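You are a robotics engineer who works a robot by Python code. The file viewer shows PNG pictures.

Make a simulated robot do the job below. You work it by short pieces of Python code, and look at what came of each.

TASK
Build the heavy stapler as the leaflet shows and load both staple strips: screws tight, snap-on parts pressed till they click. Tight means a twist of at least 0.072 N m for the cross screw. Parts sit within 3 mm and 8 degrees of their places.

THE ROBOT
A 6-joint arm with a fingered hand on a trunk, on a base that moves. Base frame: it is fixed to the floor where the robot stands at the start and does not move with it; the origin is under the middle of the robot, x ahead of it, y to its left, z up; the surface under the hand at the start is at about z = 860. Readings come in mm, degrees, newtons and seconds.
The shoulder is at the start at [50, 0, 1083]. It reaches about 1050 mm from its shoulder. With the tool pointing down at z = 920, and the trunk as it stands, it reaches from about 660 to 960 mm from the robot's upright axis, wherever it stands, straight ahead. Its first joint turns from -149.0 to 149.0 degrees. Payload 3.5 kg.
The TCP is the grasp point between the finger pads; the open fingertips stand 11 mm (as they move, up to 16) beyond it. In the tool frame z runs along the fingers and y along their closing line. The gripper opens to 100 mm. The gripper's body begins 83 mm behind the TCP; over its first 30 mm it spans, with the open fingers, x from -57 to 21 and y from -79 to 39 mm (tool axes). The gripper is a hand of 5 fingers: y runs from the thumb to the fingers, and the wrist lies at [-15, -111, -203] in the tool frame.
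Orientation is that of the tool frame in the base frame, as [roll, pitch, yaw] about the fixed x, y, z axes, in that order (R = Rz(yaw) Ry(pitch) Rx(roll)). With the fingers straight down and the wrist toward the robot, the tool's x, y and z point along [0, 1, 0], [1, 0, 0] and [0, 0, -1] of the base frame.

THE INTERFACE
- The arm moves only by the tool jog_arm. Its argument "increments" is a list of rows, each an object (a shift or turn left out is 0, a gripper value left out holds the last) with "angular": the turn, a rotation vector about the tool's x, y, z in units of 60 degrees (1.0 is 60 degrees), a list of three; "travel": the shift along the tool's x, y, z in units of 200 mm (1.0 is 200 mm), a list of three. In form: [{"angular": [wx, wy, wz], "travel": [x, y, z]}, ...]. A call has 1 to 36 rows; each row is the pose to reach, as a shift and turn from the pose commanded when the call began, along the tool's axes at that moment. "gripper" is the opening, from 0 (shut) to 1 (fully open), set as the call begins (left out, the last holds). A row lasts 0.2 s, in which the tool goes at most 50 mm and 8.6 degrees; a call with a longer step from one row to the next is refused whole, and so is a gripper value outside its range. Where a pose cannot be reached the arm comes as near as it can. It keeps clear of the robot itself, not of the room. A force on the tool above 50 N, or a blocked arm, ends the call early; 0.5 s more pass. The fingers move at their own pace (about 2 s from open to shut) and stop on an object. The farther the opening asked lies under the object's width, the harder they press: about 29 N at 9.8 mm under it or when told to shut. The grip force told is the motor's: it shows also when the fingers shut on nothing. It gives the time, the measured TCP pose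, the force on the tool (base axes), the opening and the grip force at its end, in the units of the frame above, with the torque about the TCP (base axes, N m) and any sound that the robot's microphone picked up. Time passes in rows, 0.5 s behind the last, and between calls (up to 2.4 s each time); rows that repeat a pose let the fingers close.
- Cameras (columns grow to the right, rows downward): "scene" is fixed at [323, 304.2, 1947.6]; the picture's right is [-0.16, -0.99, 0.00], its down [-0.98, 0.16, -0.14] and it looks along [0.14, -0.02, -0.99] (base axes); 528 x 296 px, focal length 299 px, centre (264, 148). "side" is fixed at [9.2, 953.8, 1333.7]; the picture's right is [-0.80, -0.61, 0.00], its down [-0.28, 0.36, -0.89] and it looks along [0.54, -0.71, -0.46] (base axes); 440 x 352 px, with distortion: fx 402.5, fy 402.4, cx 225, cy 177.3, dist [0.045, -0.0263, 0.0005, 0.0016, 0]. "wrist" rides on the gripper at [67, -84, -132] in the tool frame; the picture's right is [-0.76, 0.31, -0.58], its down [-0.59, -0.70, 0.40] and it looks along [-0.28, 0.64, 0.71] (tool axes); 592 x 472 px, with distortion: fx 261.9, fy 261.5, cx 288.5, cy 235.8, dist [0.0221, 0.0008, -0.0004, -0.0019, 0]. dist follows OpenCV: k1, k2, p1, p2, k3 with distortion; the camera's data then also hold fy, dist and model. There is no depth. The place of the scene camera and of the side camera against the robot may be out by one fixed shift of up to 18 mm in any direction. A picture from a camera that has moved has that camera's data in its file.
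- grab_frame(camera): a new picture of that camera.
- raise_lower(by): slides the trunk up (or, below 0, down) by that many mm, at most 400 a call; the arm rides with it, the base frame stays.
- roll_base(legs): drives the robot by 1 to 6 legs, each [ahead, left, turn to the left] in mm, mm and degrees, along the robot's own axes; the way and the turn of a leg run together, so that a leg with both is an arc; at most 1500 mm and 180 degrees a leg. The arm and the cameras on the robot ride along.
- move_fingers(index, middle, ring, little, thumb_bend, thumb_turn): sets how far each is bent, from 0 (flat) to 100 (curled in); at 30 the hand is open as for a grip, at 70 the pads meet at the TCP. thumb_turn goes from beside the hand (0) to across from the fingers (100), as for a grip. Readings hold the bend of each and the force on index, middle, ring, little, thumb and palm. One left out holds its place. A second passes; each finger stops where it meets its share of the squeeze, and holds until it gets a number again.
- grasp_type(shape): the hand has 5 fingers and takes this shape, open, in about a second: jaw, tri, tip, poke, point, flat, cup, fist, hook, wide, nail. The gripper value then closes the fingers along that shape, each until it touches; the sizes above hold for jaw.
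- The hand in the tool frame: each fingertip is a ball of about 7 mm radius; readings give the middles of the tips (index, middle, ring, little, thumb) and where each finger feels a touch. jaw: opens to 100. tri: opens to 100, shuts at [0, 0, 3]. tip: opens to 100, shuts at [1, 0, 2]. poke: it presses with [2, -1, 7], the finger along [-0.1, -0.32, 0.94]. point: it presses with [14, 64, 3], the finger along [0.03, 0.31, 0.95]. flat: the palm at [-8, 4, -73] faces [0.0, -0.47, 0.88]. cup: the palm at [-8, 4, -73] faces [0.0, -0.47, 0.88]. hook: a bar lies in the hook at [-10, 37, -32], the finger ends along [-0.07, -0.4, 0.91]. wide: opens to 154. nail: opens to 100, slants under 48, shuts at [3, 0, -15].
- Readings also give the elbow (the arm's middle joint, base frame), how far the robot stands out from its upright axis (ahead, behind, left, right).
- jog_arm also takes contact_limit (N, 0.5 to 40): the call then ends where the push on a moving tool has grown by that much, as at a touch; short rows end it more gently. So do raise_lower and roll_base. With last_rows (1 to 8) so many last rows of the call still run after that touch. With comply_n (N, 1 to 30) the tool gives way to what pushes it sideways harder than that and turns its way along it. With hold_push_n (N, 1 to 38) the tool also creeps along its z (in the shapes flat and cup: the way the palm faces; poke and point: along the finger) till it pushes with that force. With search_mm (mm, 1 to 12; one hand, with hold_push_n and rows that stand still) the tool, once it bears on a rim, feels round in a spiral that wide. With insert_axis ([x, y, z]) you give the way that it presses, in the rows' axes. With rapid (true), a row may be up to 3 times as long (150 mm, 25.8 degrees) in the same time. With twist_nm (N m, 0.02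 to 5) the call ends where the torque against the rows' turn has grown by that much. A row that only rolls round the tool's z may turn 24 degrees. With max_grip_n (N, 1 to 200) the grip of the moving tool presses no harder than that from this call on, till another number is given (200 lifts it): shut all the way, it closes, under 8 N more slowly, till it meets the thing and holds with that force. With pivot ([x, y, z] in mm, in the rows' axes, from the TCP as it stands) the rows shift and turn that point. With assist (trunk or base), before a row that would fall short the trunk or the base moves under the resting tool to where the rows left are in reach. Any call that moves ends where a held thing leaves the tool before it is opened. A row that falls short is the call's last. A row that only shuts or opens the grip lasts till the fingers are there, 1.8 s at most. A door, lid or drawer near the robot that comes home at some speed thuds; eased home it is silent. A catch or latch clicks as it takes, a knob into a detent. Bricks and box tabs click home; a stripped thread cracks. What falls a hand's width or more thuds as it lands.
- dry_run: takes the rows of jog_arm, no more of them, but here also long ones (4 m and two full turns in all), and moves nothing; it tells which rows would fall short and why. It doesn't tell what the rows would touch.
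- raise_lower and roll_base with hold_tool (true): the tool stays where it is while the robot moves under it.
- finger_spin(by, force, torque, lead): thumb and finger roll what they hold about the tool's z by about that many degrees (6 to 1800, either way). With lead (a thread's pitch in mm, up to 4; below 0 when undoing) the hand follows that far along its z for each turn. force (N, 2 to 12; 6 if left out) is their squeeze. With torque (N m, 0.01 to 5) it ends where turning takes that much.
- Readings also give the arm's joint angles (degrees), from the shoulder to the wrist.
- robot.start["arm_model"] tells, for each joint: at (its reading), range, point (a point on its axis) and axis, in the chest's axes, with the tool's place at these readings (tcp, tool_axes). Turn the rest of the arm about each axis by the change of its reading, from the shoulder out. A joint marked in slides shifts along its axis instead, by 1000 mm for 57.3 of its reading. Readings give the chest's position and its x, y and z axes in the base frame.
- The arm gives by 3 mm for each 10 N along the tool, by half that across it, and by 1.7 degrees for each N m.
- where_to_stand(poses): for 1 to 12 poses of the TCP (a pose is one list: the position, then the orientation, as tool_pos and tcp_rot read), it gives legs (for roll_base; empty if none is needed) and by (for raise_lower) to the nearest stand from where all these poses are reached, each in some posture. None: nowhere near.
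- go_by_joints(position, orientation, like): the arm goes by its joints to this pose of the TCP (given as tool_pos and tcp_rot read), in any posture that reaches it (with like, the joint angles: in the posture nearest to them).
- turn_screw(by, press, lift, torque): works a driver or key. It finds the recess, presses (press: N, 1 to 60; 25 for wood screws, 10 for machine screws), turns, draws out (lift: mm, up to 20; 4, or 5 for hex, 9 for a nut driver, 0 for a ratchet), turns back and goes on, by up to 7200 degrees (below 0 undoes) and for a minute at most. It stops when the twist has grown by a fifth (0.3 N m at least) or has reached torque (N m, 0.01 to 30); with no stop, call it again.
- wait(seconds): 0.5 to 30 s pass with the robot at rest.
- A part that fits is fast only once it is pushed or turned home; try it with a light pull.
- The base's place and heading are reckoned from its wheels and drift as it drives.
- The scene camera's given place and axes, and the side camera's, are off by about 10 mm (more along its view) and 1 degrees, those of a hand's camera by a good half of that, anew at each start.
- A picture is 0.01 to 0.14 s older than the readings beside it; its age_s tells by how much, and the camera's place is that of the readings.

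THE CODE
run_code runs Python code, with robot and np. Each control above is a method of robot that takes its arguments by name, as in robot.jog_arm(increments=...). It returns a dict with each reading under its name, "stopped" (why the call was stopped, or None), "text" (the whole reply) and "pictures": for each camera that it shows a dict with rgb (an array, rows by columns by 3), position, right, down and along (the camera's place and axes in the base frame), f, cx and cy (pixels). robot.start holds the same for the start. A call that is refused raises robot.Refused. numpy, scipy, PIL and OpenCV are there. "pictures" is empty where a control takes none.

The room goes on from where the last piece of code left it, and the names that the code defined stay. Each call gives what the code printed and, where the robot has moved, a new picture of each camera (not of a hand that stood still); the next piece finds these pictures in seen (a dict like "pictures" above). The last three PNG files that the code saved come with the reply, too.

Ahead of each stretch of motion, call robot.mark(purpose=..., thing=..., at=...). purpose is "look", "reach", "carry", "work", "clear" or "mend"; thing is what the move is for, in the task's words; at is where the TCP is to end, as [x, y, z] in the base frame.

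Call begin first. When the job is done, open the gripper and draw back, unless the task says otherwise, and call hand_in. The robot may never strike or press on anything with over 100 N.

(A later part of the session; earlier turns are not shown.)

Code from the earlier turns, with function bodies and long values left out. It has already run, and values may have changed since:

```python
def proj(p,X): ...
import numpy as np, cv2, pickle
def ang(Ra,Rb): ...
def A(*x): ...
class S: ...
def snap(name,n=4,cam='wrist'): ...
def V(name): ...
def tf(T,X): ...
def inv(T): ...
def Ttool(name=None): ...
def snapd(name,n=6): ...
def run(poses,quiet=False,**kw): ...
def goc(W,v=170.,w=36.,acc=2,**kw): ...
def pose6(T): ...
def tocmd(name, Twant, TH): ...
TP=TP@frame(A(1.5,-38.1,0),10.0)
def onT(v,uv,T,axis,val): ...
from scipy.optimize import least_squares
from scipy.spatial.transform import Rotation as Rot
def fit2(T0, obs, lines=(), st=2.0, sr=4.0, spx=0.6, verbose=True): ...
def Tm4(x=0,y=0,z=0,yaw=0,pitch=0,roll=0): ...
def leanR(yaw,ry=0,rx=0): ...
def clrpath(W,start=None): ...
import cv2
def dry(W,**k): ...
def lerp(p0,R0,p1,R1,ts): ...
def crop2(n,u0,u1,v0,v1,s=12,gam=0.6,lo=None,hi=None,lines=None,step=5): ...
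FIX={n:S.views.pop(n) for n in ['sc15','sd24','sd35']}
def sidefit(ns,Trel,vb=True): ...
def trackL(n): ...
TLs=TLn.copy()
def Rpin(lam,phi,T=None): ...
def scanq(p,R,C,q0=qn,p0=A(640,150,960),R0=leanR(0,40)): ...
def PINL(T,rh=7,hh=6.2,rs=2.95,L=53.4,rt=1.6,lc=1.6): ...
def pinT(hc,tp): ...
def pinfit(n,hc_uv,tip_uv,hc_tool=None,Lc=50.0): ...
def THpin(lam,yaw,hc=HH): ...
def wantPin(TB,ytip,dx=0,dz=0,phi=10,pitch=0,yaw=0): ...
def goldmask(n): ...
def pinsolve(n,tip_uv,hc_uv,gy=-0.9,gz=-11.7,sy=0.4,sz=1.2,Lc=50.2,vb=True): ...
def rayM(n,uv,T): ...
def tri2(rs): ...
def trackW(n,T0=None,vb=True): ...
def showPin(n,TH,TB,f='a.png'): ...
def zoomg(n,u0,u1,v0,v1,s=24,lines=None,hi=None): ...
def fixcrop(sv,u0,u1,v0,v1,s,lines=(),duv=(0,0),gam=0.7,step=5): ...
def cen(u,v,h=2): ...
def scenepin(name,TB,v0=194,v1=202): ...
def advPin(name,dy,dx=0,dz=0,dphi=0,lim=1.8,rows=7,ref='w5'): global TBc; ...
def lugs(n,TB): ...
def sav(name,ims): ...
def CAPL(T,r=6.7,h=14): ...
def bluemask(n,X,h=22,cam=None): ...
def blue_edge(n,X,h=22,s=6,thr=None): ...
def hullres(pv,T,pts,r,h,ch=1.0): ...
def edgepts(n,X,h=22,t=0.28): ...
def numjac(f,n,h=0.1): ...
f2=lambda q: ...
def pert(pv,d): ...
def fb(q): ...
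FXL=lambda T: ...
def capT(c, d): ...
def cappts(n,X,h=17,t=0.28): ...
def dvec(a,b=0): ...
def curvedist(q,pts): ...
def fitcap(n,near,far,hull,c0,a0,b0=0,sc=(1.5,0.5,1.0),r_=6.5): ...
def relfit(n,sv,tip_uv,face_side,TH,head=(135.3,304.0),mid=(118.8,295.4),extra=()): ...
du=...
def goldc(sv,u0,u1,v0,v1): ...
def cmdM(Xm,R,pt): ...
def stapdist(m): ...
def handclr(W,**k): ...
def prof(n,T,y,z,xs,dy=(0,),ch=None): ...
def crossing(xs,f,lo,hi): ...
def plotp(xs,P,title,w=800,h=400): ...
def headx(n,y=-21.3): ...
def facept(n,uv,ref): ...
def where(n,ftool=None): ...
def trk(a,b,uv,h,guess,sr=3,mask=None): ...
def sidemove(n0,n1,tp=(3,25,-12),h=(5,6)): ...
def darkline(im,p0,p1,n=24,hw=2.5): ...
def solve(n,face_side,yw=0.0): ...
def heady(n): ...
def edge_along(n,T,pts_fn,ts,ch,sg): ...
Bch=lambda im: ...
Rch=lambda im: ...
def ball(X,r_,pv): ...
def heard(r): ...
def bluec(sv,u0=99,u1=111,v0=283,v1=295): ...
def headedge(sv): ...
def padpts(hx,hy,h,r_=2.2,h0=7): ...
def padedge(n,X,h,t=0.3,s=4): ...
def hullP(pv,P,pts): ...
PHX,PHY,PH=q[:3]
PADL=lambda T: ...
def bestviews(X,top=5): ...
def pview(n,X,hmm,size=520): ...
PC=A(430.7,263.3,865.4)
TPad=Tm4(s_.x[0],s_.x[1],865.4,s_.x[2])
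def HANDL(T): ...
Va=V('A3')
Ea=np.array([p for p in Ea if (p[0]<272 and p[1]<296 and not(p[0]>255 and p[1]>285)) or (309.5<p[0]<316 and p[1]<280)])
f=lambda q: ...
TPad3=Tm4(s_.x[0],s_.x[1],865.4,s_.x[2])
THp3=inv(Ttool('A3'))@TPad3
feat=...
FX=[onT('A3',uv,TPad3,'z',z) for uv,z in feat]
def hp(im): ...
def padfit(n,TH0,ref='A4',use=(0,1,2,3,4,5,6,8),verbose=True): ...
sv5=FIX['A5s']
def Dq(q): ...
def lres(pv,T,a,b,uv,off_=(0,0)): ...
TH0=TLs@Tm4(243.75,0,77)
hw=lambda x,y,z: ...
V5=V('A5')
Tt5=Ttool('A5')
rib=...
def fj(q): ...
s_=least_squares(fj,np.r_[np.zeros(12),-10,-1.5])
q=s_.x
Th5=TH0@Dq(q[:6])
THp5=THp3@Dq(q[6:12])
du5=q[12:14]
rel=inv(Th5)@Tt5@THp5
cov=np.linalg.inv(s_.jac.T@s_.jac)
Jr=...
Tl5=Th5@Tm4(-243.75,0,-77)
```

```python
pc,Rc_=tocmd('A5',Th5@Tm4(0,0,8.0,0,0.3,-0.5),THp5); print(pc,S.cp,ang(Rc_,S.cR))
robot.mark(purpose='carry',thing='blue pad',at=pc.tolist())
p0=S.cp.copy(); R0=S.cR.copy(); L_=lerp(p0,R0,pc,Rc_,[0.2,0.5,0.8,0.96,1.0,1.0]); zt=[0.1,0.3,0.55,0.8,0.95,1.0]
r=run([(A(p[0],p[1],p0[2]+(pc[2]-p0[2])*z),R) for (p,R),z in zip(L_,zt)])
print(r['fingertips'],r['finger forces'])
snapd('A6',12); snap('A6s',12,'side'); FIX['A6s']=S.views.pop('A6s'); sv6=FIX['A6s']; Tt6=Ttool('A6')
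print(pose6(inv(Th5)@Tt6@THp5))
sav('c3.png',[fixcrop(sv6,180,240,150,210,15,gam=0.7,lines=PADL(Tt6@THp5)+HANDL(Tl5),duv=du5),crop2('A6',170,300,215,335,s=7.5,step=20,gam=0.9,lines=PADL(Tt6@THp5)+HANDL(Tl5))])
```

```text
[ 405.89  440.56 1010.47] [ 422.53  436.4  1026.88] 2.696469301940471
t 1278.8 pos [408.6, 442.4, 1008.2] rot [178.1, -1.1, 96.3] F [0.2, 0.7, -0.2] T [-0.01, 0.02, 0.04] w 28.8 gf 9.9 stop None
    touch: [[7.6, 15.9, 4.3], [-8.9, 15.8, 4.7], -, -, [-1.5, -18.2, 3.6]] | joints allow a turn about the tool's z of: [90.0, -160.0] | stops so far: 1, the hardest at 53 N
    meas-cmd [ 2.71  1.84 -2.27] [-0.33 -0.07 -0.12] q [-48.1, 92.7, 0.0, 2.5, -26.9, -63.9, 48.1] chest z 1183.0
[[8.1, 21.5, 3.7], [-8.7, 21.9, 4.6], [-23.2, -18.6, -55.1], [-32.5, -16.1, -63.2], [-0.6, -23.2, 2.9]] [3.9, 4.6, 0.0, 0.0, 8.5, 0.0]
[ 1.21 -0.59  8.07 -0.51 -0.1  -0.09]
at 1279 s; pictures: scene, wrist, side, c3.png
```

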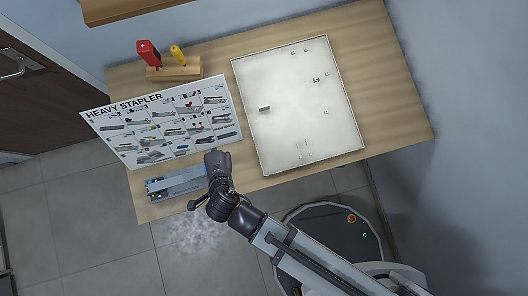

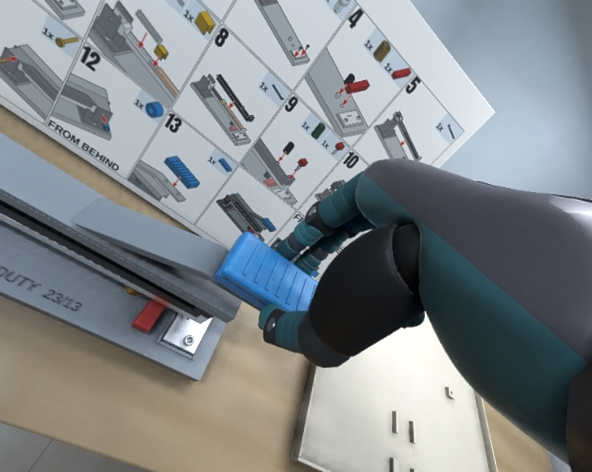

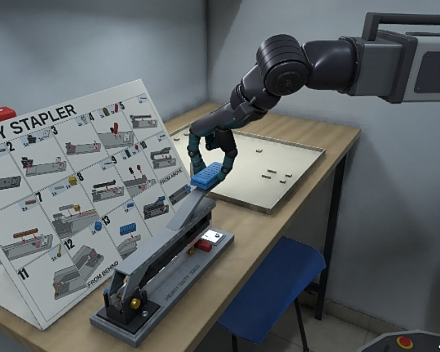

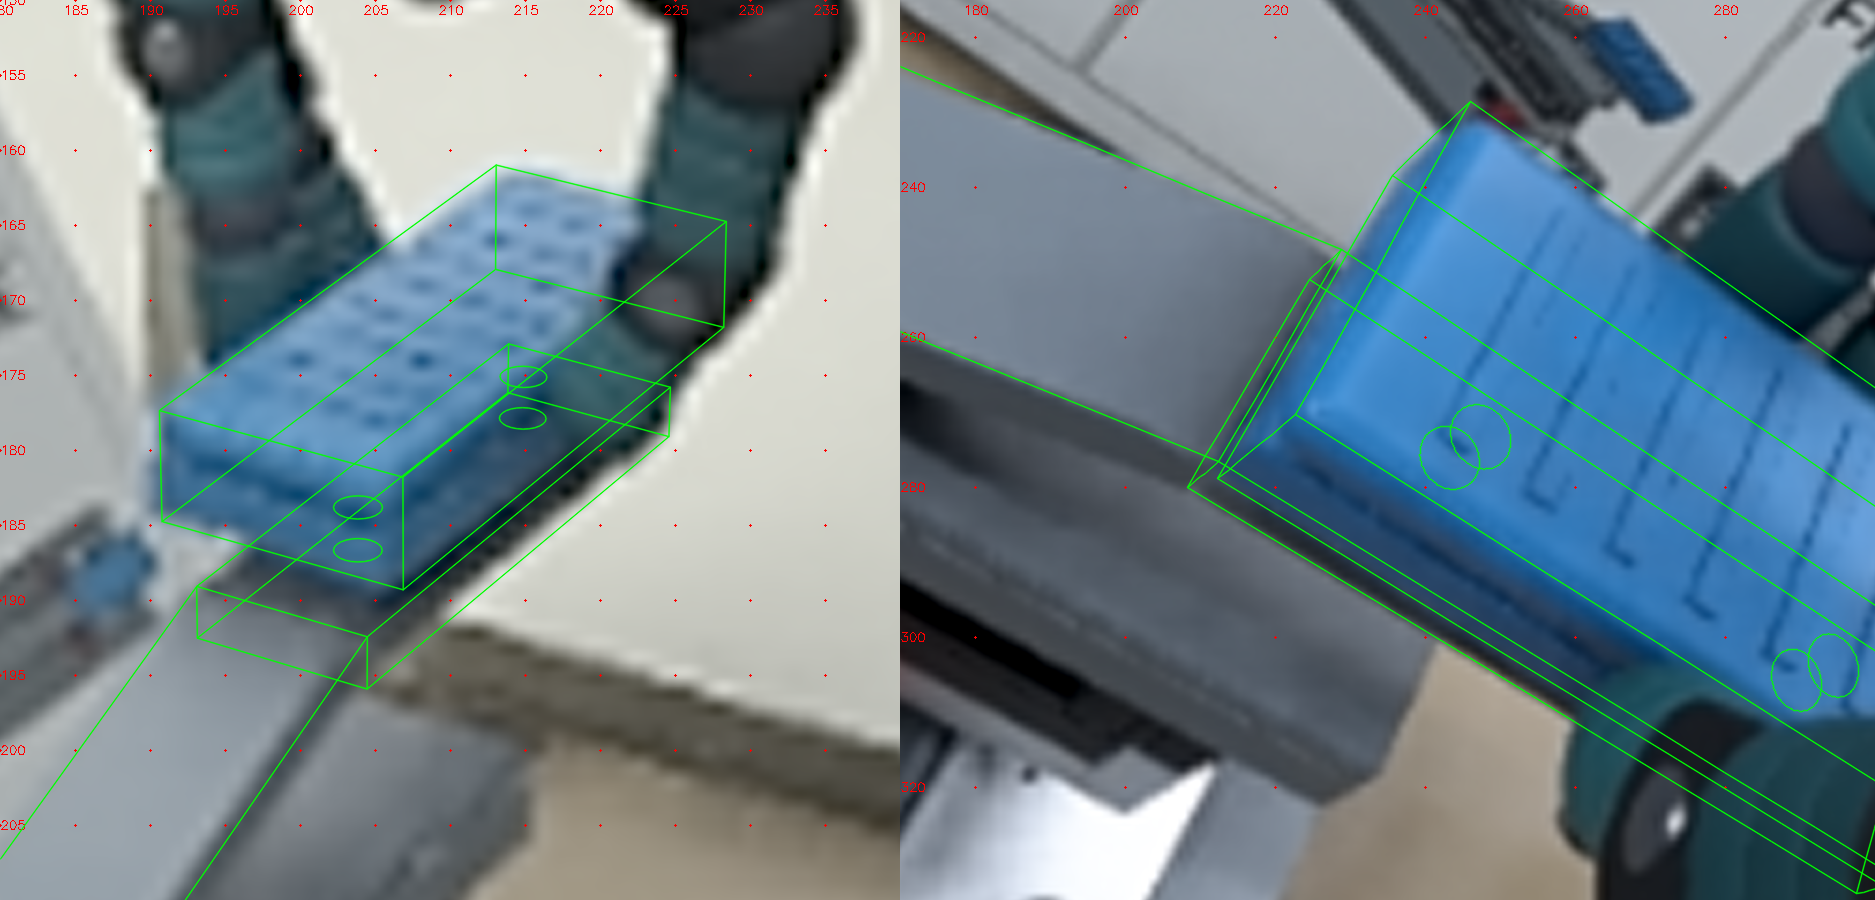

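```python
def reloff(n,svn,TH,verbose=True):
    Vn=V(n); Tt=Ttool(n); obs=[]; sobs=[]
    for X in ((239.7,-14.4,46),(239.7,-14.4,33),(122.2,-11.7,46),(122.2,11.7,46)):
        Xw=tf(Tl5,A(*X)); u0=proj(V5,Xw); g=proj(Vn,Xw); c,sc=trk(S.views['A5']['f32'],S.views[n]['f32'],u0,(6,6),g,sr=3)
        if verbose: print(X,(c-g).round(2),round(sc,2))
        if sc>0.85: obs.append((Xw,c))
    for X,h in (((-39,0,7),(6,4)),((-10,16,14),(5,3)),((36,8,14),(4,3))):
        u0=proj(sv5,tf(Tt5@THp5,A(*X)))+du5; Xw=tf(Tt@TH,A(*X)); g=proj(sv5,Xw)+du5; c,sc=trk(sv5['f32'],svn['f32'],u0,h,g,sr=2)
        if verbose: print('side',X,(c-g).round(2),round(sc,2))
        if sc>0.8: sobs.append((Xw,c))
    Bh=Th5[:3,:3]
    def f(d):
        r=[]
        for Xw,c in obs: r+=list((proj(Vn,Xw-Bh@d)-c)/0.5)
        for Xw,c in sobs: r+=list((proj(sv5,Xw+Bh@d)+du5-c)/0.3)
        return np.r_[r,d/1.0]
    s_=least_squares(f,np.zeros(3)); p6=np.array(pose6(inv(Th5)@Tt@TH)); p6[:3]+=s_.x; print('correction',s_.x.round(2),'pad rel. handle',p6.round(2)); return p6
p6=reloff('A6',sv6,THp5)
print([trk(hp(S.views['A5']['f32']),hp(S.views['A6']['f32']),uv,(4,4),uv,sr=2)[0]-uv for X,uv in rib])
```

```text
(239.7, -14.4, 46) [-1.08  1.86] 0.93
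(239.7, -14.4, 33) [-0.54  0.55] 0.95
(122.2, -11.7, 46) [0.09 1.1 ] 0.98
(122.2, 11.7, 46) [-0.44  1.51] 0.99
side (-39, 0, 7) [-0.04 -0.25] 0.97
side (-10, 16, 14) [-0.83  0.02] 0.99
side (36, 8, 14) [-0.76 -0.17] 0.97
correction [-0.31  0.7   0.43] pad rel. handle [ 0.9   0.11  8.5  -0.51 -0.1  -0.09]
[array([-0.  , -0.03]), array([0.01, 0.02]), array([-0.02,  0.02]), array([-0.02, -0.03]), array([-0.02,  0.02])]
at 1279 s; pictures: none, as the robot has not moved
```

```python
Bh=Th5[:3,:3]; p0=S.cp.copy(); R0=S.cR.copy()
robot.mark(purpose='carry',thing='blue pad',at=(p0+Bh@A(-0.8,0,-8.5)).tolist())
r=run([(p0+Bh@A(-0.8,0,-z),R0) for z in (1,2,3,4,5,6,7,8,9,10)],contact_limit=3.0)
print(heard(r),r['fingertips'],r['finger forces'])
snapd('A7',10); snap('A7s',12,'side'); FIX['A7s']=S.views.pop('A7s'); sv7=FIX['A7s']; Tt7=Ttool('A7')
print([trk(hp(S.views['A5']['f32']),hp(S.views['A7']['f32']),uv,(4,4),uv,sr=3)[0]-uv for X,uv in rib])
p6=reloff('A7',sv7,THp5)
sav('c3.png',[fixcrop(sv7,180,240,150,210,15,gam=0.7,lines=PADL(Th5)+HANDL(Tl5)[:0],duv=du5),crop2('A7',170,300,215,335,s=7.5,step=20,gam=0.9,lines=PADL(Tt7@THp5)+HANDL(Tl5))])
```

```text
t 1281.5 pos [409.9, 443.0, 1000.3] rot [178.2, -1.1, 96.4] F [-0.9, -0.4, 1.7] T [-0.02, 0.03, 0.02] w 28.6 gf 9.4 stop stopped in row 10: the force on the tool changed by as much as was asked; the commanded pose now lies on the row's line, as far along as the tool got
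    touch: [[8.0, 16.3, 4.0], [-9.0, 16.3, 4.0], -, -, [0.0, -17.6, 3.2]] | joints allow a turn about the tool's z of: [90.0, -160.0] | heard: snap | stops so far: 1, the hardest at 53 N | stopped in row 10: the force on the tool changed by as much as was asked; the commanded pose now lies on the row's line, as far along as the tool got
    meas-cmd [ 3.   3.  -2.2] [-0.35  0.03 -0.02] q [-48.2, 91.8, 0.0, 2.5, -27.1, -63.1, 48.5] chest z 1183.0
 snap [[8.1, 21.5, 3.7], [-8.7, 21.9, 4.6], [-23.2, -18.6, -55.1], [-32.5, -16.1, -63.2], [-0.3, -23.1, 2.7]] [4.0, 4.5, 0.0, 0.0, 8.8, 0.0]
[array([ 0.6 , -0.66]), array([ 0.44, -0.6 ]), array([ 0.55, -0.63]), array([ 0.53, -0.73]), array([ 0.44, -0.6 ])]
(239.7, -14.4, 46) [0.11 0.37] 0.93
(239.7, -14.4, 33) [ 0.76 -1.05] 0.94
(122.2, -11.7, 46) [ 2.73 -0.25] 0.99
(122.2, 11.7, 46) [2.05 0.35] 0.99
side (-39, 0, 7) [ 0.14 -0.01] 0.96
side (-10, 16, 14) [-0.19  0.17] 0.99
side (36, 8, 14) [-0.53  0.16] 0.98
correction [-0.69 -0.62  0.29] pad rel. handle [ 0.05  0.08  0.39 -0.54 -0.08 -0.05]
at 1282 s; pictures: scene, wrist, side, c3.png
```

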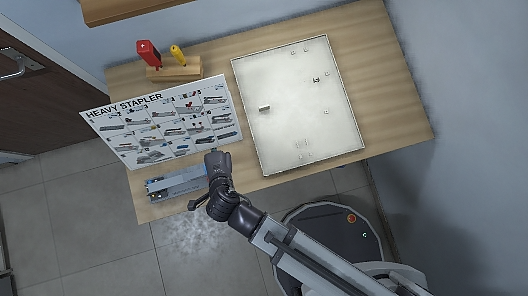

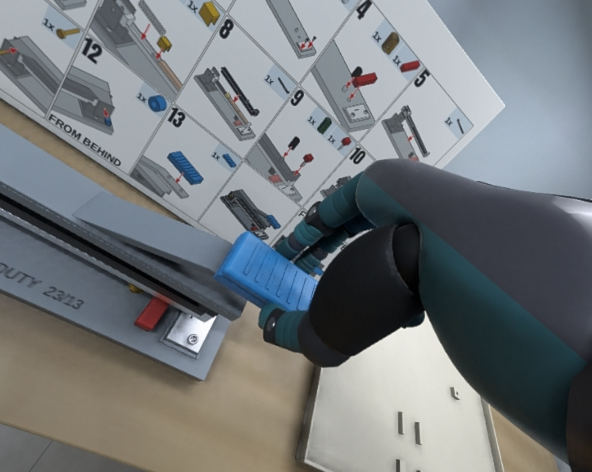

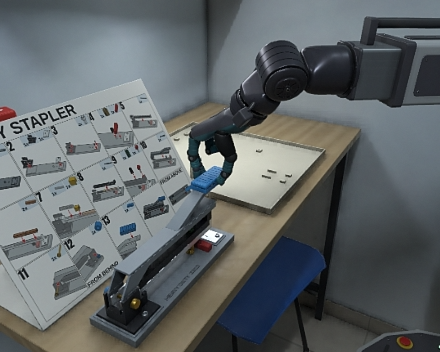

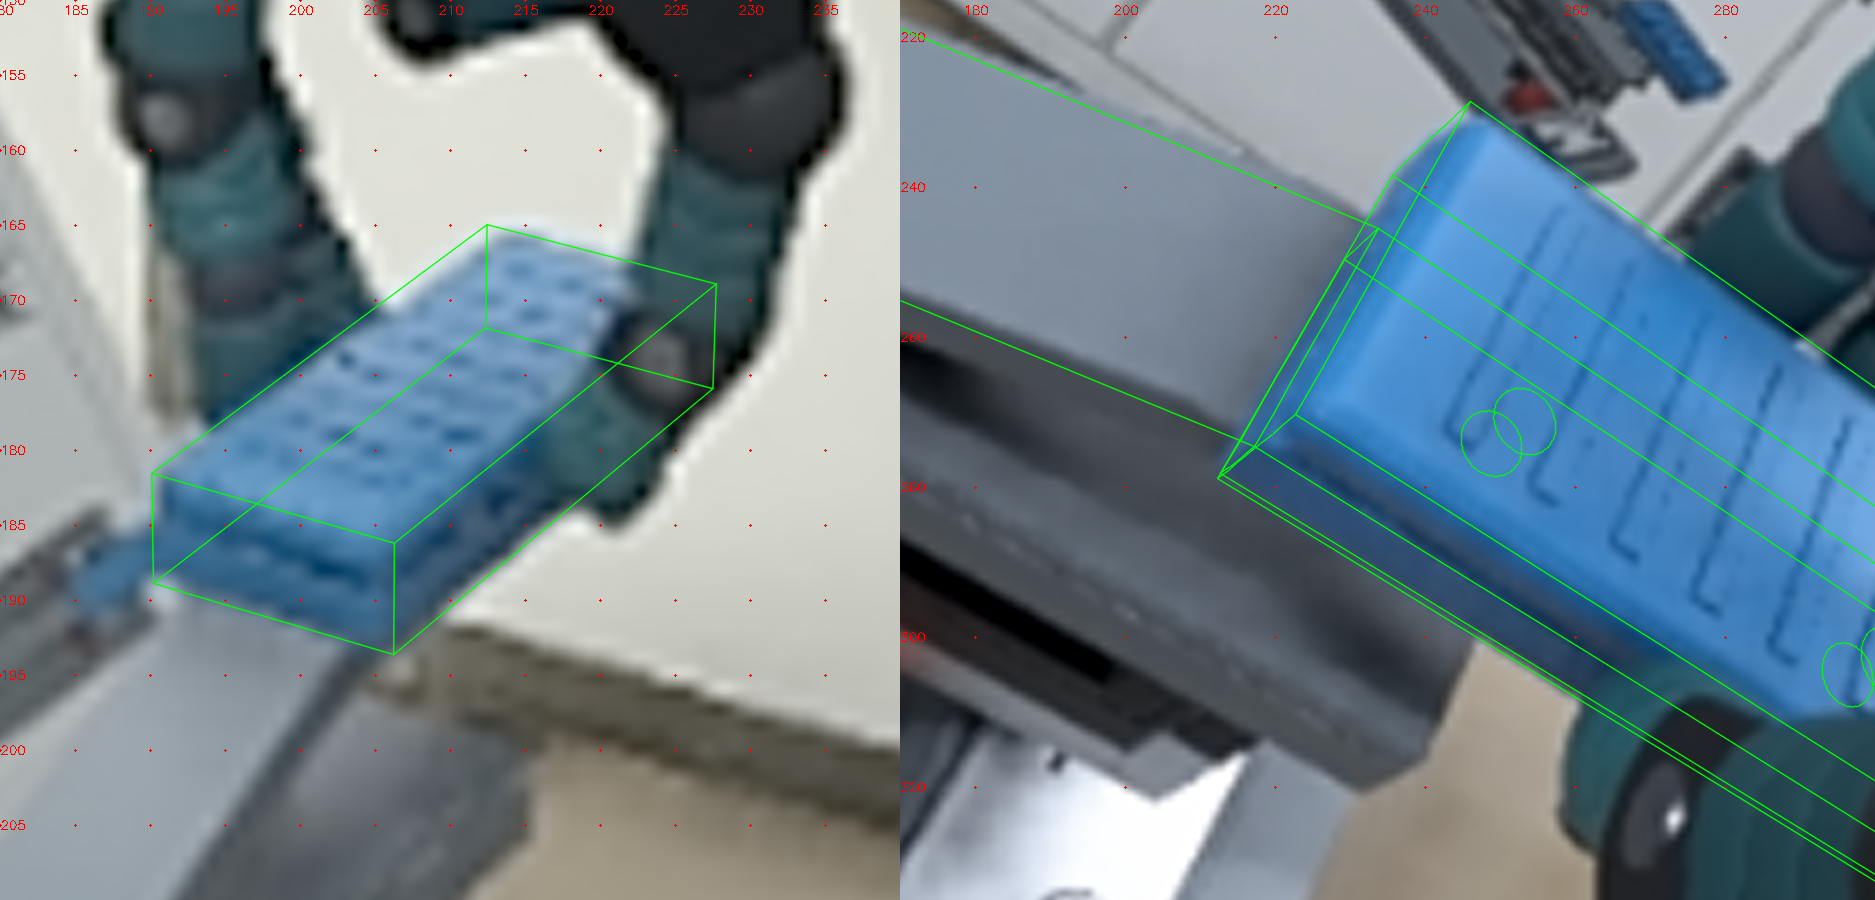

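```python
p0=S.cp.copy(); R0=S.cR.copy()
robot.mark(purpose='work',thing='blue pad',at=(p0+A(0,0,-2.5)).tolist())
r=run([(p0+A(0,0,-z),R0) for z in (0.8,1.6,2.3,2.8,2.8,2.8)],contact_limit=7)
print(heard(r),r['finger forces'])
snap('A8s',8,'side'); FIX['A8s']=S.views.pop('A8s'); snapd('A8',4)
robot.mark(purpose='work',thing='blue pad (light pull)',at=(p0+A(0,0,3.5)).tolist())
r=run([(p0+A(0,0,z),R0) for z in (-1,1,2.5,3.5,3.5,3.5)])
print(heard(r),r['finger forces'])
snap('A9s',8,'side'); FIX['A9s']=S.views.pop('A9s'); snapd('A9',4)
for n in ('A8s','A9s'):
    print(n,[(trk(sv7['f32'],FIX[n]['f32'],A(*u),h,A(*u),sr=3)[0]-A(*u)).round(2) for u,h in (((198,188),(6,3)),((198,201),(4,4)),((213,199),(4,3)))])
sav('c3.png',[fixcrop(FIX[n],180,235,160,240,11,gam=0.7) for n in ('A7s','A8s','A9s')])
```

```text
t 1283.1 pos [409.9, 444.7, 999.1] rot [178.1, -1.1, 96.4] F [-0.2, -1.0, 4.2] T [-0.03, 0.04, -0.01] w 28.8 gf 10.2 stop None
    mean force: [0.15, -0.84, 4.6] | touch: [[8.2, 15.5, 3.2], [-8.7, 16.3, 4.5], -, -, [-0.6, -18.1, 2.3]] | joints allow a turn about the tool's z of: [90.0, -160.0] | stops so far: 1, the hardest at 53 N
    meas-cmd [ 3.   4.7 -0.6] [-0.33 -0.07 -0.02] q [-48.2, 91.6, 0.0, 2.6, -27.2, -63.0, 48.7] chest z 1183.0
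None [4.4, 4.9, 0.0, 0.0, 9.4, 0.0]
t 1284.5 pos [408.2, 444.6, 1003.7] rot [178.1, -1.3, 96.5] F [-0.3, -0.1, -2.7] T [-0.03, 0.05, 0.05] w 30.7 gf 9.9 stop None
    mean force: [0.11, 0.21, -2.01] | touch: [[9.6, 16.4, 3.3], [-8.9, 15.7, 3.5], -, -, [0.0, -17.9, 2.9]] | joints allow a turn about the tool's z of: [90.0, -160.0] | stops so far: 1, the hardest at 53 N
    meas-cmd [ 1.3  4.6 -2.3] [-0.14 -0.04  0.08] q [-48.1, 92.1, 0.0, 2.5, -26.9, -63.1, 48.4] chest z 1183.0
None [4.0, 4.4, 0.1, 0.1, 8.6, 0.1]
A8s [array([-0.65, -0.  ]), array([ 0.01, -0.02]), array([-0.28, -0.25])]
A9s [array([-0.18, -0.99]), array([-0.18, -0.85]), array([-0.22, -0.67])]
at 1285 s; pictures: scene, wrist, side, c3.png
```

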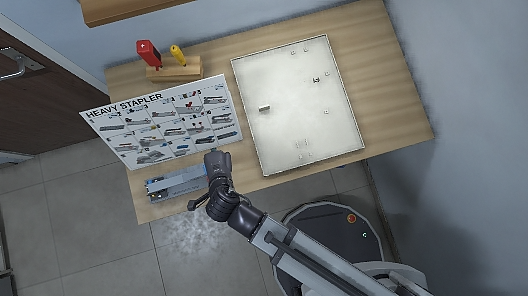

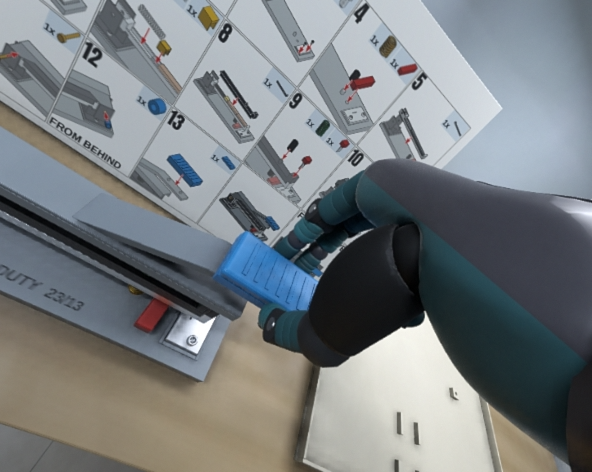

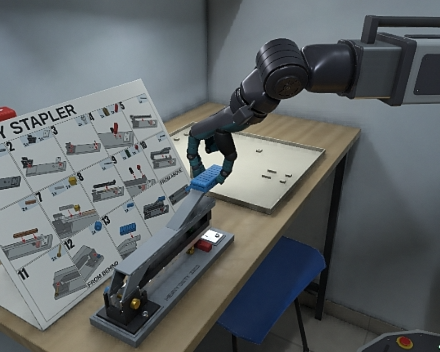

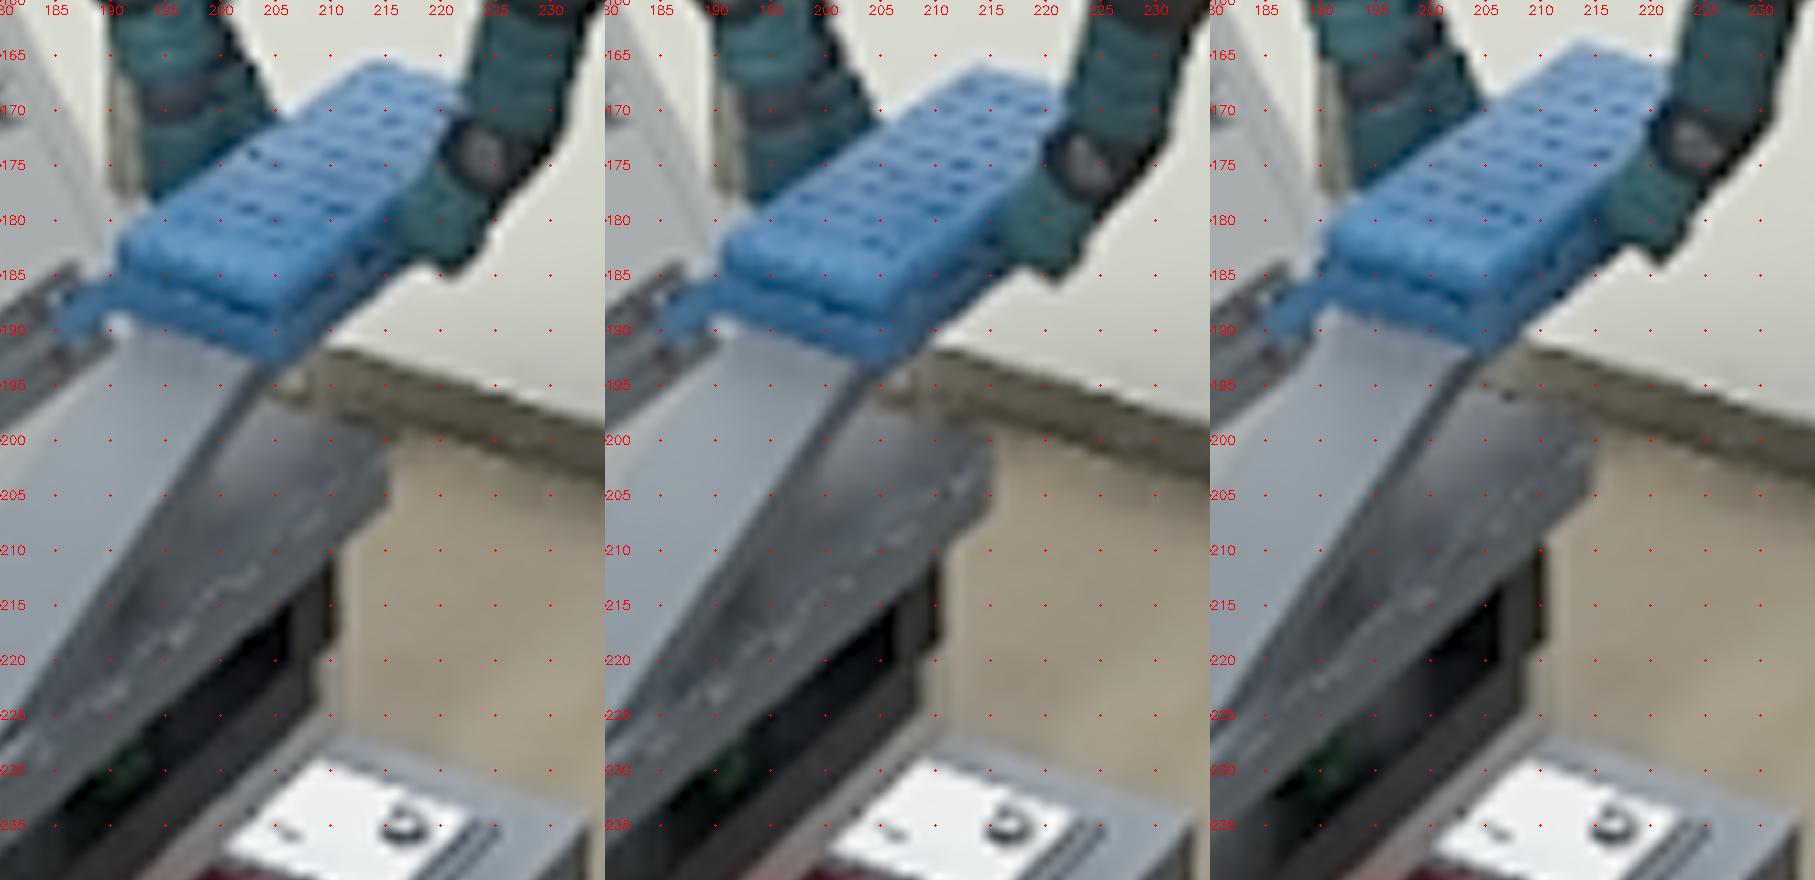

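```python
print(tf(inv(TLs),V('A1')['position']).round(1))
sav('c3.png',[crop2('A1',262,422,15,205,s=8,step=10,gam=0.8,lines=HANDL(Tl5)[:2])])
print(TP if 'TP' in globals() else None)
```

```text
[504.1 -71.5 128.7]
[[  0.14   0.99   0.   375.39]
 [ -0.99   0.14   0.   675.69]
 [  0.     0.     1.   876.37]
 [  0.     0.     0.     1.  ]]
at 1285 s; pictures: c3.png
```

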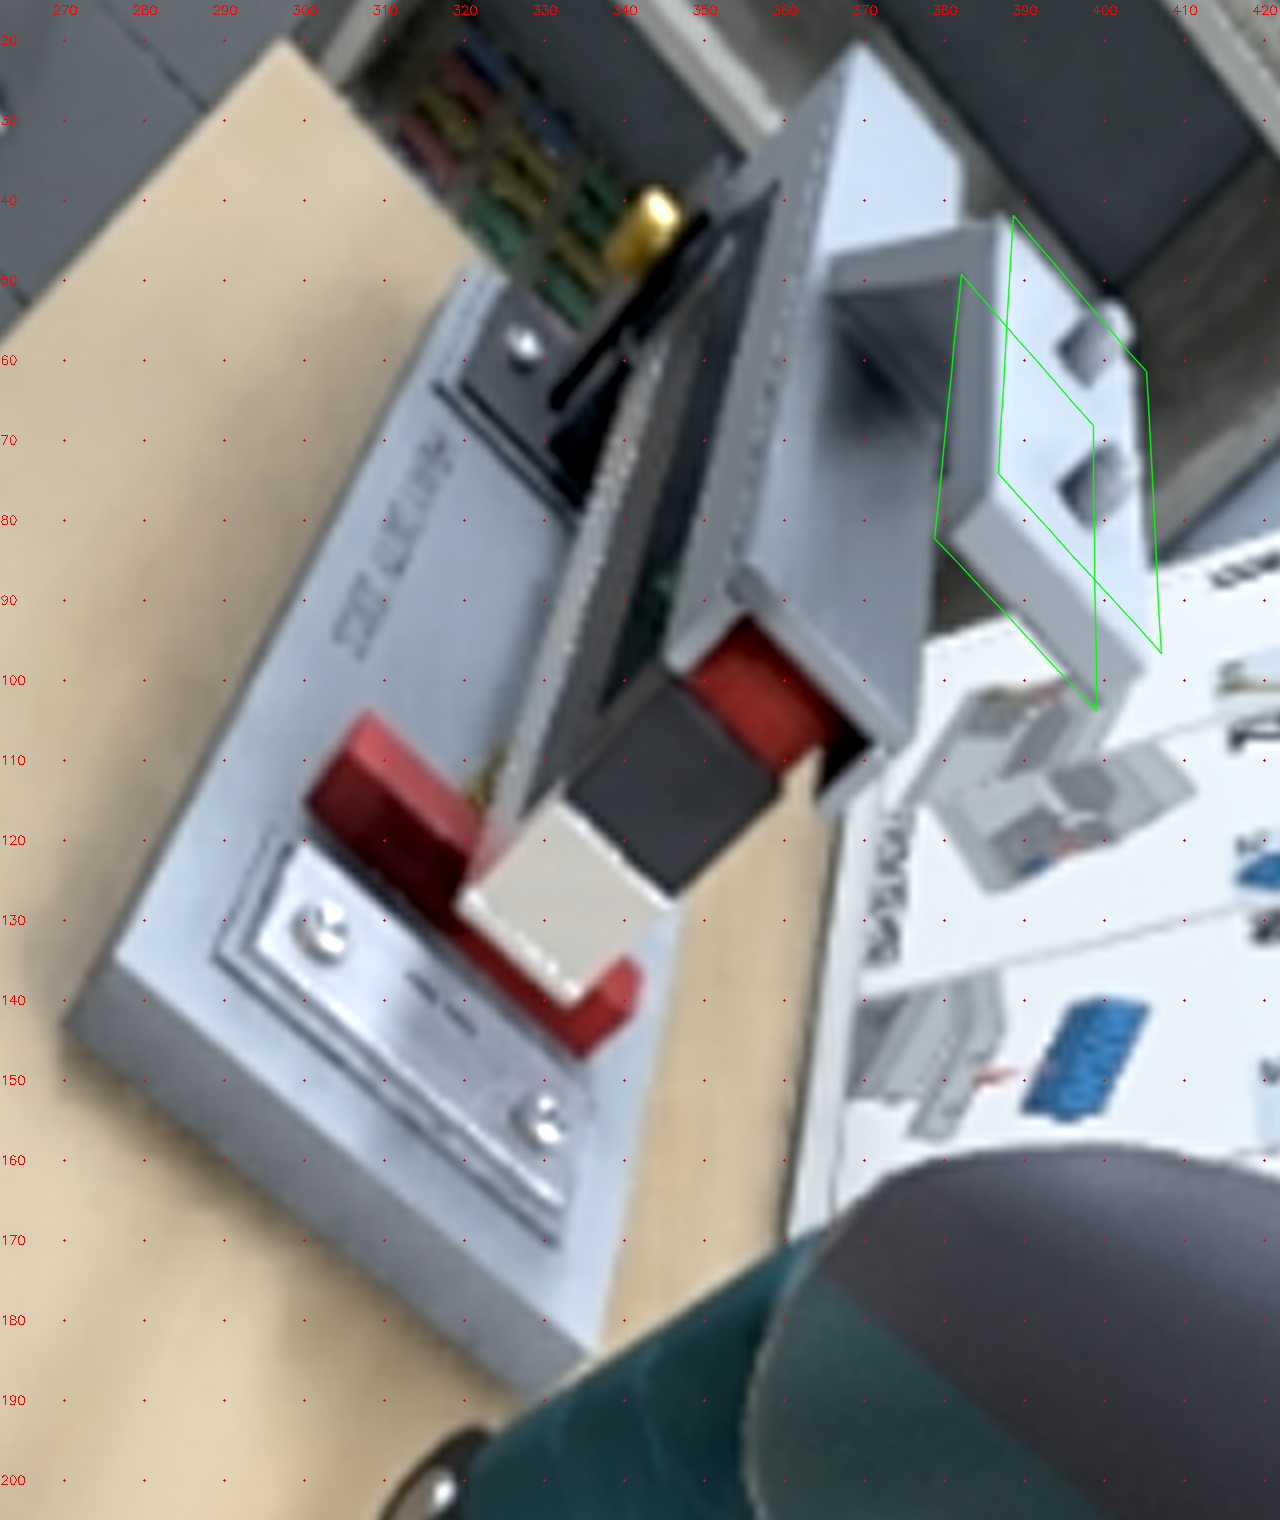

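```python
zt=876.4-910.0
pa,pb_=onT('A1',(276.2,134.6),TLs,'z',zt),onT('A1',(336.5,184.3),TLs,'z',zt); print('plate front',pa.round(1),pb_.round(1),((pa+pb_)/2).round(1))
print('plate near edge',[onT('A1',u,TLs,'z',zt).round(1) for u in ((298,93),(320.8,49.5))])
for nm_,a,b,ax_,val in (('anvil screws',(302.2,131.3),(329.8,155.3),'z',zt+6),('mag nose bottom',(319,128),(333.3,141),'x',237),('mag nose top',(331.7,114.5),(346.3,127.7),'x',237),('cover top',(346,99.7),(360.5,113),'x',237),('lever front',(355,85.2),(375.3,106.8),'x',239.7),('handle tip',(386.6,77),(405,98),'x',280.7),('red bar bottom',(300,115.5),(335,147.7),'z',zt)):
    P,Q_=onT('A1',a,TLs,ax_,val),onT('A1',b,TLs,ax_,val); print(nm_,((P+Q_)/2).round(1),'width',np.linalg.norm(P-Q_).round(1))
```

```text
plate front [259.7 -45.2 -33.6] [260.8  42.  -33.6] [260.2  -1.6 -33.6]
plate near edge [array([157.3, -44.8, -33.6]), array([-13.1, -43.8, -33.6])]
anvil screws [232.   -1.1 -27.6] width 42.4
mag nose bottom [237.   -1.6  -9. ] width 21.3
mag nose top [237.   -1.8  11. ] width 20.6
cover top [237.   -2.   30.7] width 19.5
lever front [239.7  -1.4  45.3] width 28.0
handle tip [280.7  -0.3  76.8] width 21.6
red bar bottom [198.4  -1.1 -33.6] width 58.8
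at 1285 s; pictures: none, as the robot has not moved
```

```python
robot.mark(purpose='clear',thing='blue pad',at=(p0+A(0,0,0.8)).tolist())
r=run([(p0+Bh@A(0,-0.2,0)+A(0,0,z),R0) for z in (2.4,1.3,0.6)],quiet=True)
pr=S.cp.copy()
r=run([(pr,R0)]*2,gripper=0.55)
print(heard(r),r['finger forces'],r['fingertips'])
Wf=[(pr+A(0,0,45),R0),(A(432,330,1075),leanR(50,0)),(A(440,250,1040),leanR(75,0))]
t=dry(Wf,v=160,w=34); print(t[:30]); print(clrpath(Wf))
assert t.startswith('every')
robot.mark(purpose='clear',thing='stapler',at=Wf[-1][0].tolist())
r=goc(Wf,v=160,w=34,gripper=1.0,max_grip_n=200)
snapd('F1',10); snap('F1s',12,'side'); FIX['F1s']=S.views.pop('F1s'); snap('F1c',12,'scene'); FIX['F1c']=S.views.pop('F1c')
sav('c3.png',[fixcrop(FIX['F1s'],80,245,155,355,5,gam=0.7,step=50),fixcrop(FIX['F1c'],135,245,140,215,10,gam=0.7,step=20)])
```

```text
t 1287.3 pos [409.3, 443.9, 999.8] rot [178.0, -1.6, 96.5] F [-0.7, -0.4, -0.6] T [0.04, 0.0, 0.0] w 54.0 gf 0.0 stop None
    mean force: [0.13, 0.16, 0.05] | joints allow a turn about the tool's z of: [90.0, -160.0] | stops so far: 1, the hardest at 53 N
    meas-cmd [ 2.6   3.93 -3.3 ] [ 0.17 -0.11  0.07] q [-48.2, 91.7, 0.0, 2.5, -27.0, -62.7, 48.7] chest z 1183.0
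None [0.1, 0.1, 0.1, 0.0, 0.1, 0.0] [[8.6, 35.9, 4.2], [-8.9, 33.8, 3.8], [-23.5, -15.9, -40.9], [-32.9, -15.4, -49.1], [0.5, -34.4, 2.3]]
every row is in reach
fingerti
{'dmin': np.int64(483), 'dmax': np.int64(520), 'wrist': np.int64(342), 'cam': np.int64(289), 'hand': np.int64(139), 'icam': 0, 'n': 13}
t 1290.6 pos [443.6, 254.4, 1037.9] rot [-179.8, 0.2, 165.1] F [0.4, -0.2, 0.1] T [-0.01, 0.02, -0.01] w 99.7 gf 0.0 stop None
    joints allow a turn about the tool's z of: [10.0, -10.0] | stops so far: 1, the hardest at 53 N
    meas-cmd [ 3.6  4.4 -2.1] [-0.24 -0.14  0.1 ] q [-14.2, 96.6, 0.0, 1.2, 32.3, -78.4, -62.1] chest z 1182.7
at 1291 s; pictures: scene, wrist, side, c3.png
```

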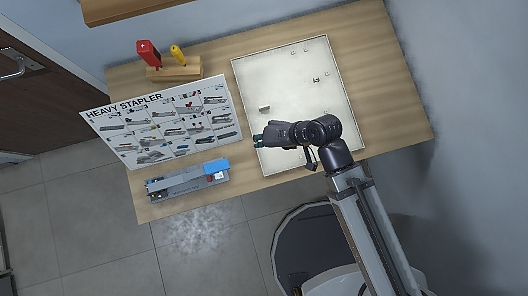

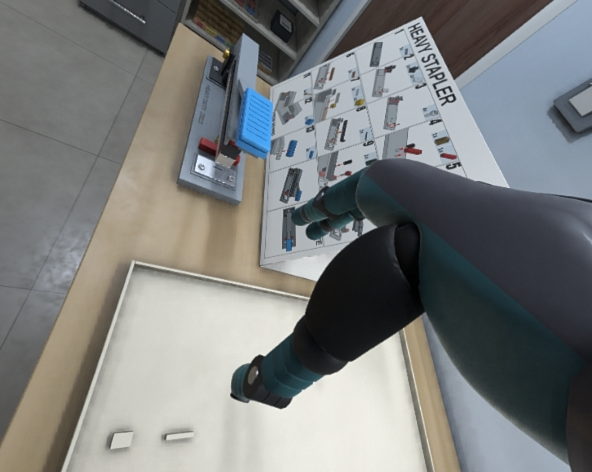

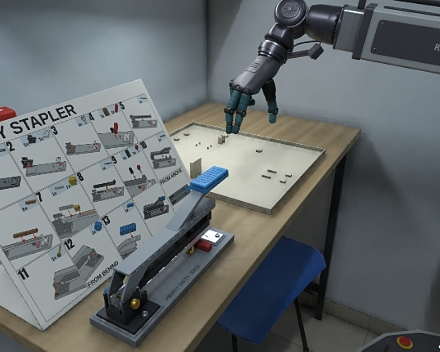

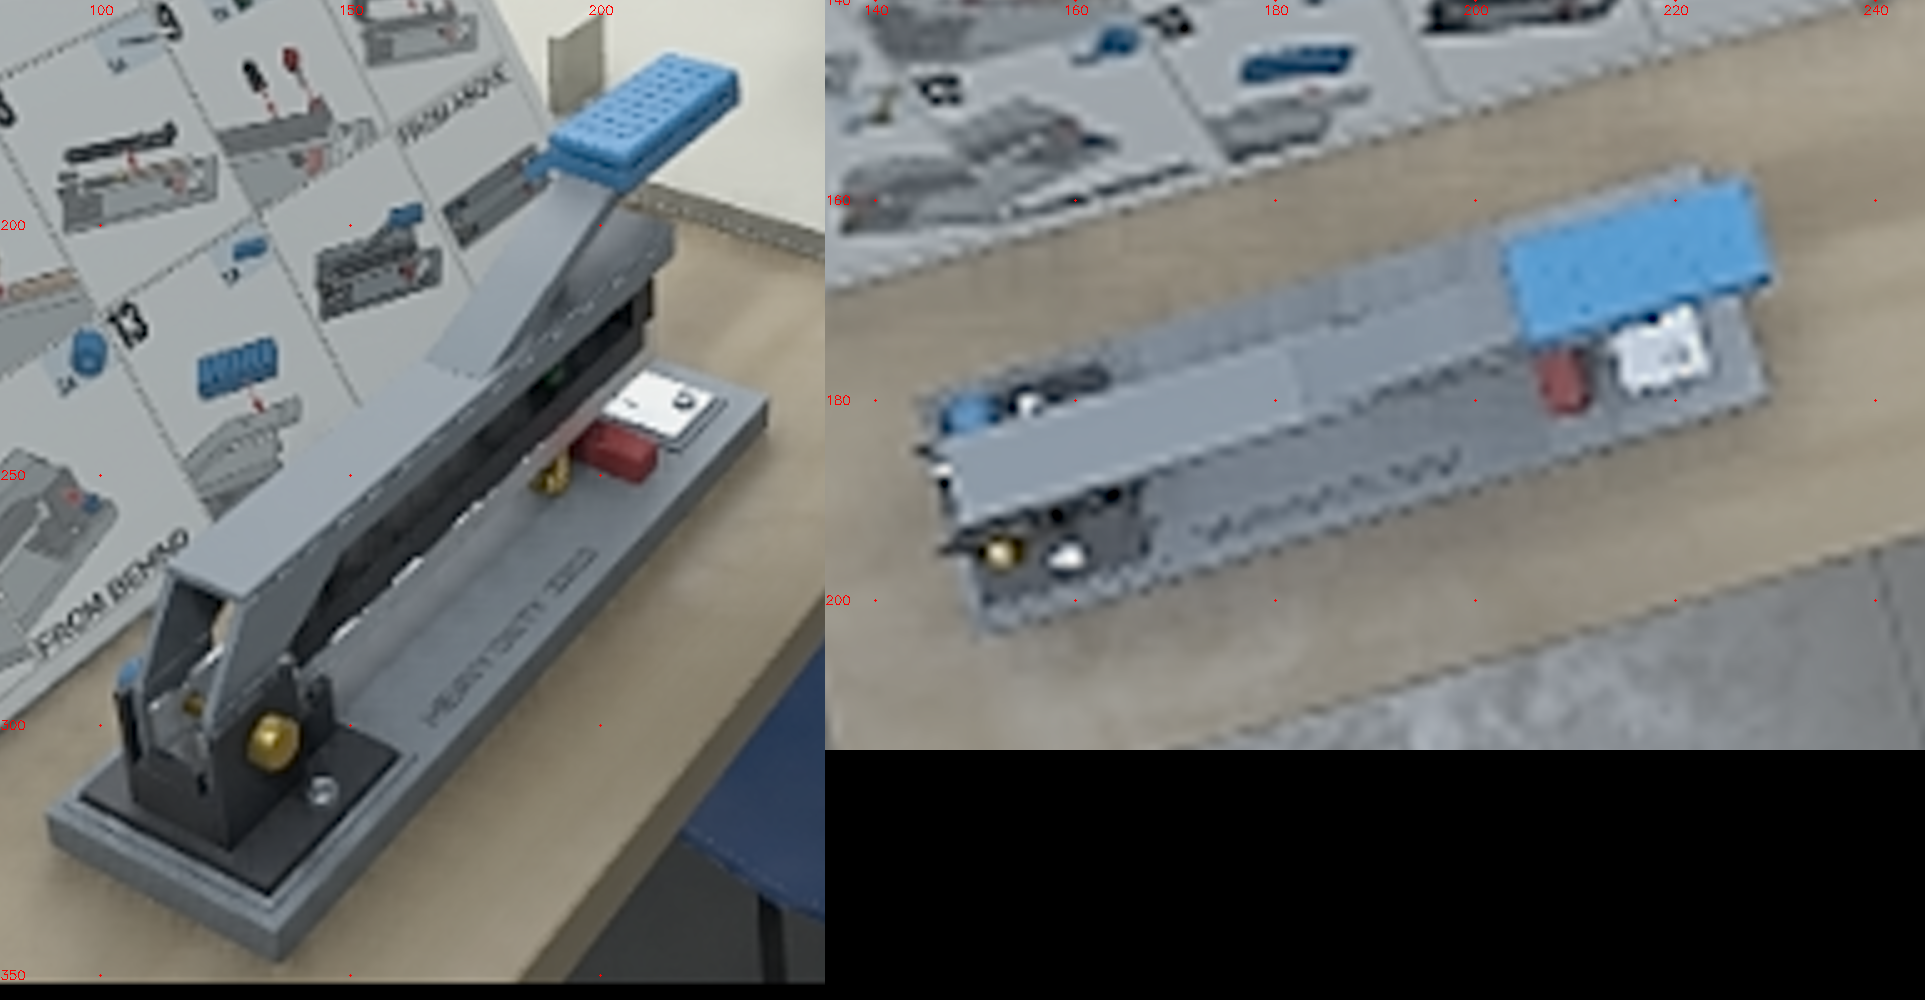

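```python
sav('c3.png',[crop2('F1',165,295,25,215,s=5,step=20,gam=0.8,lines=PADL(Th5)),fixcrop(FIX['F1s'],180,240,155,215,15,gam=0.7,lines=PADL(Th5),duv=du5)])
sav('c4.png',[fixcrop(FIX['F1c'],70,400,25,230,5,gam=0.8,step=50)])
print(goldc(FIX['F1s'],126,146,294,313),bluec(FIX['F1s']))
```

```text
(array([134.73, 303.14]), np.float64(77.07777727842331)) (array([106.15, 289.28]), 721)
at 1291 s; pictures: c3.png, c4.png
```

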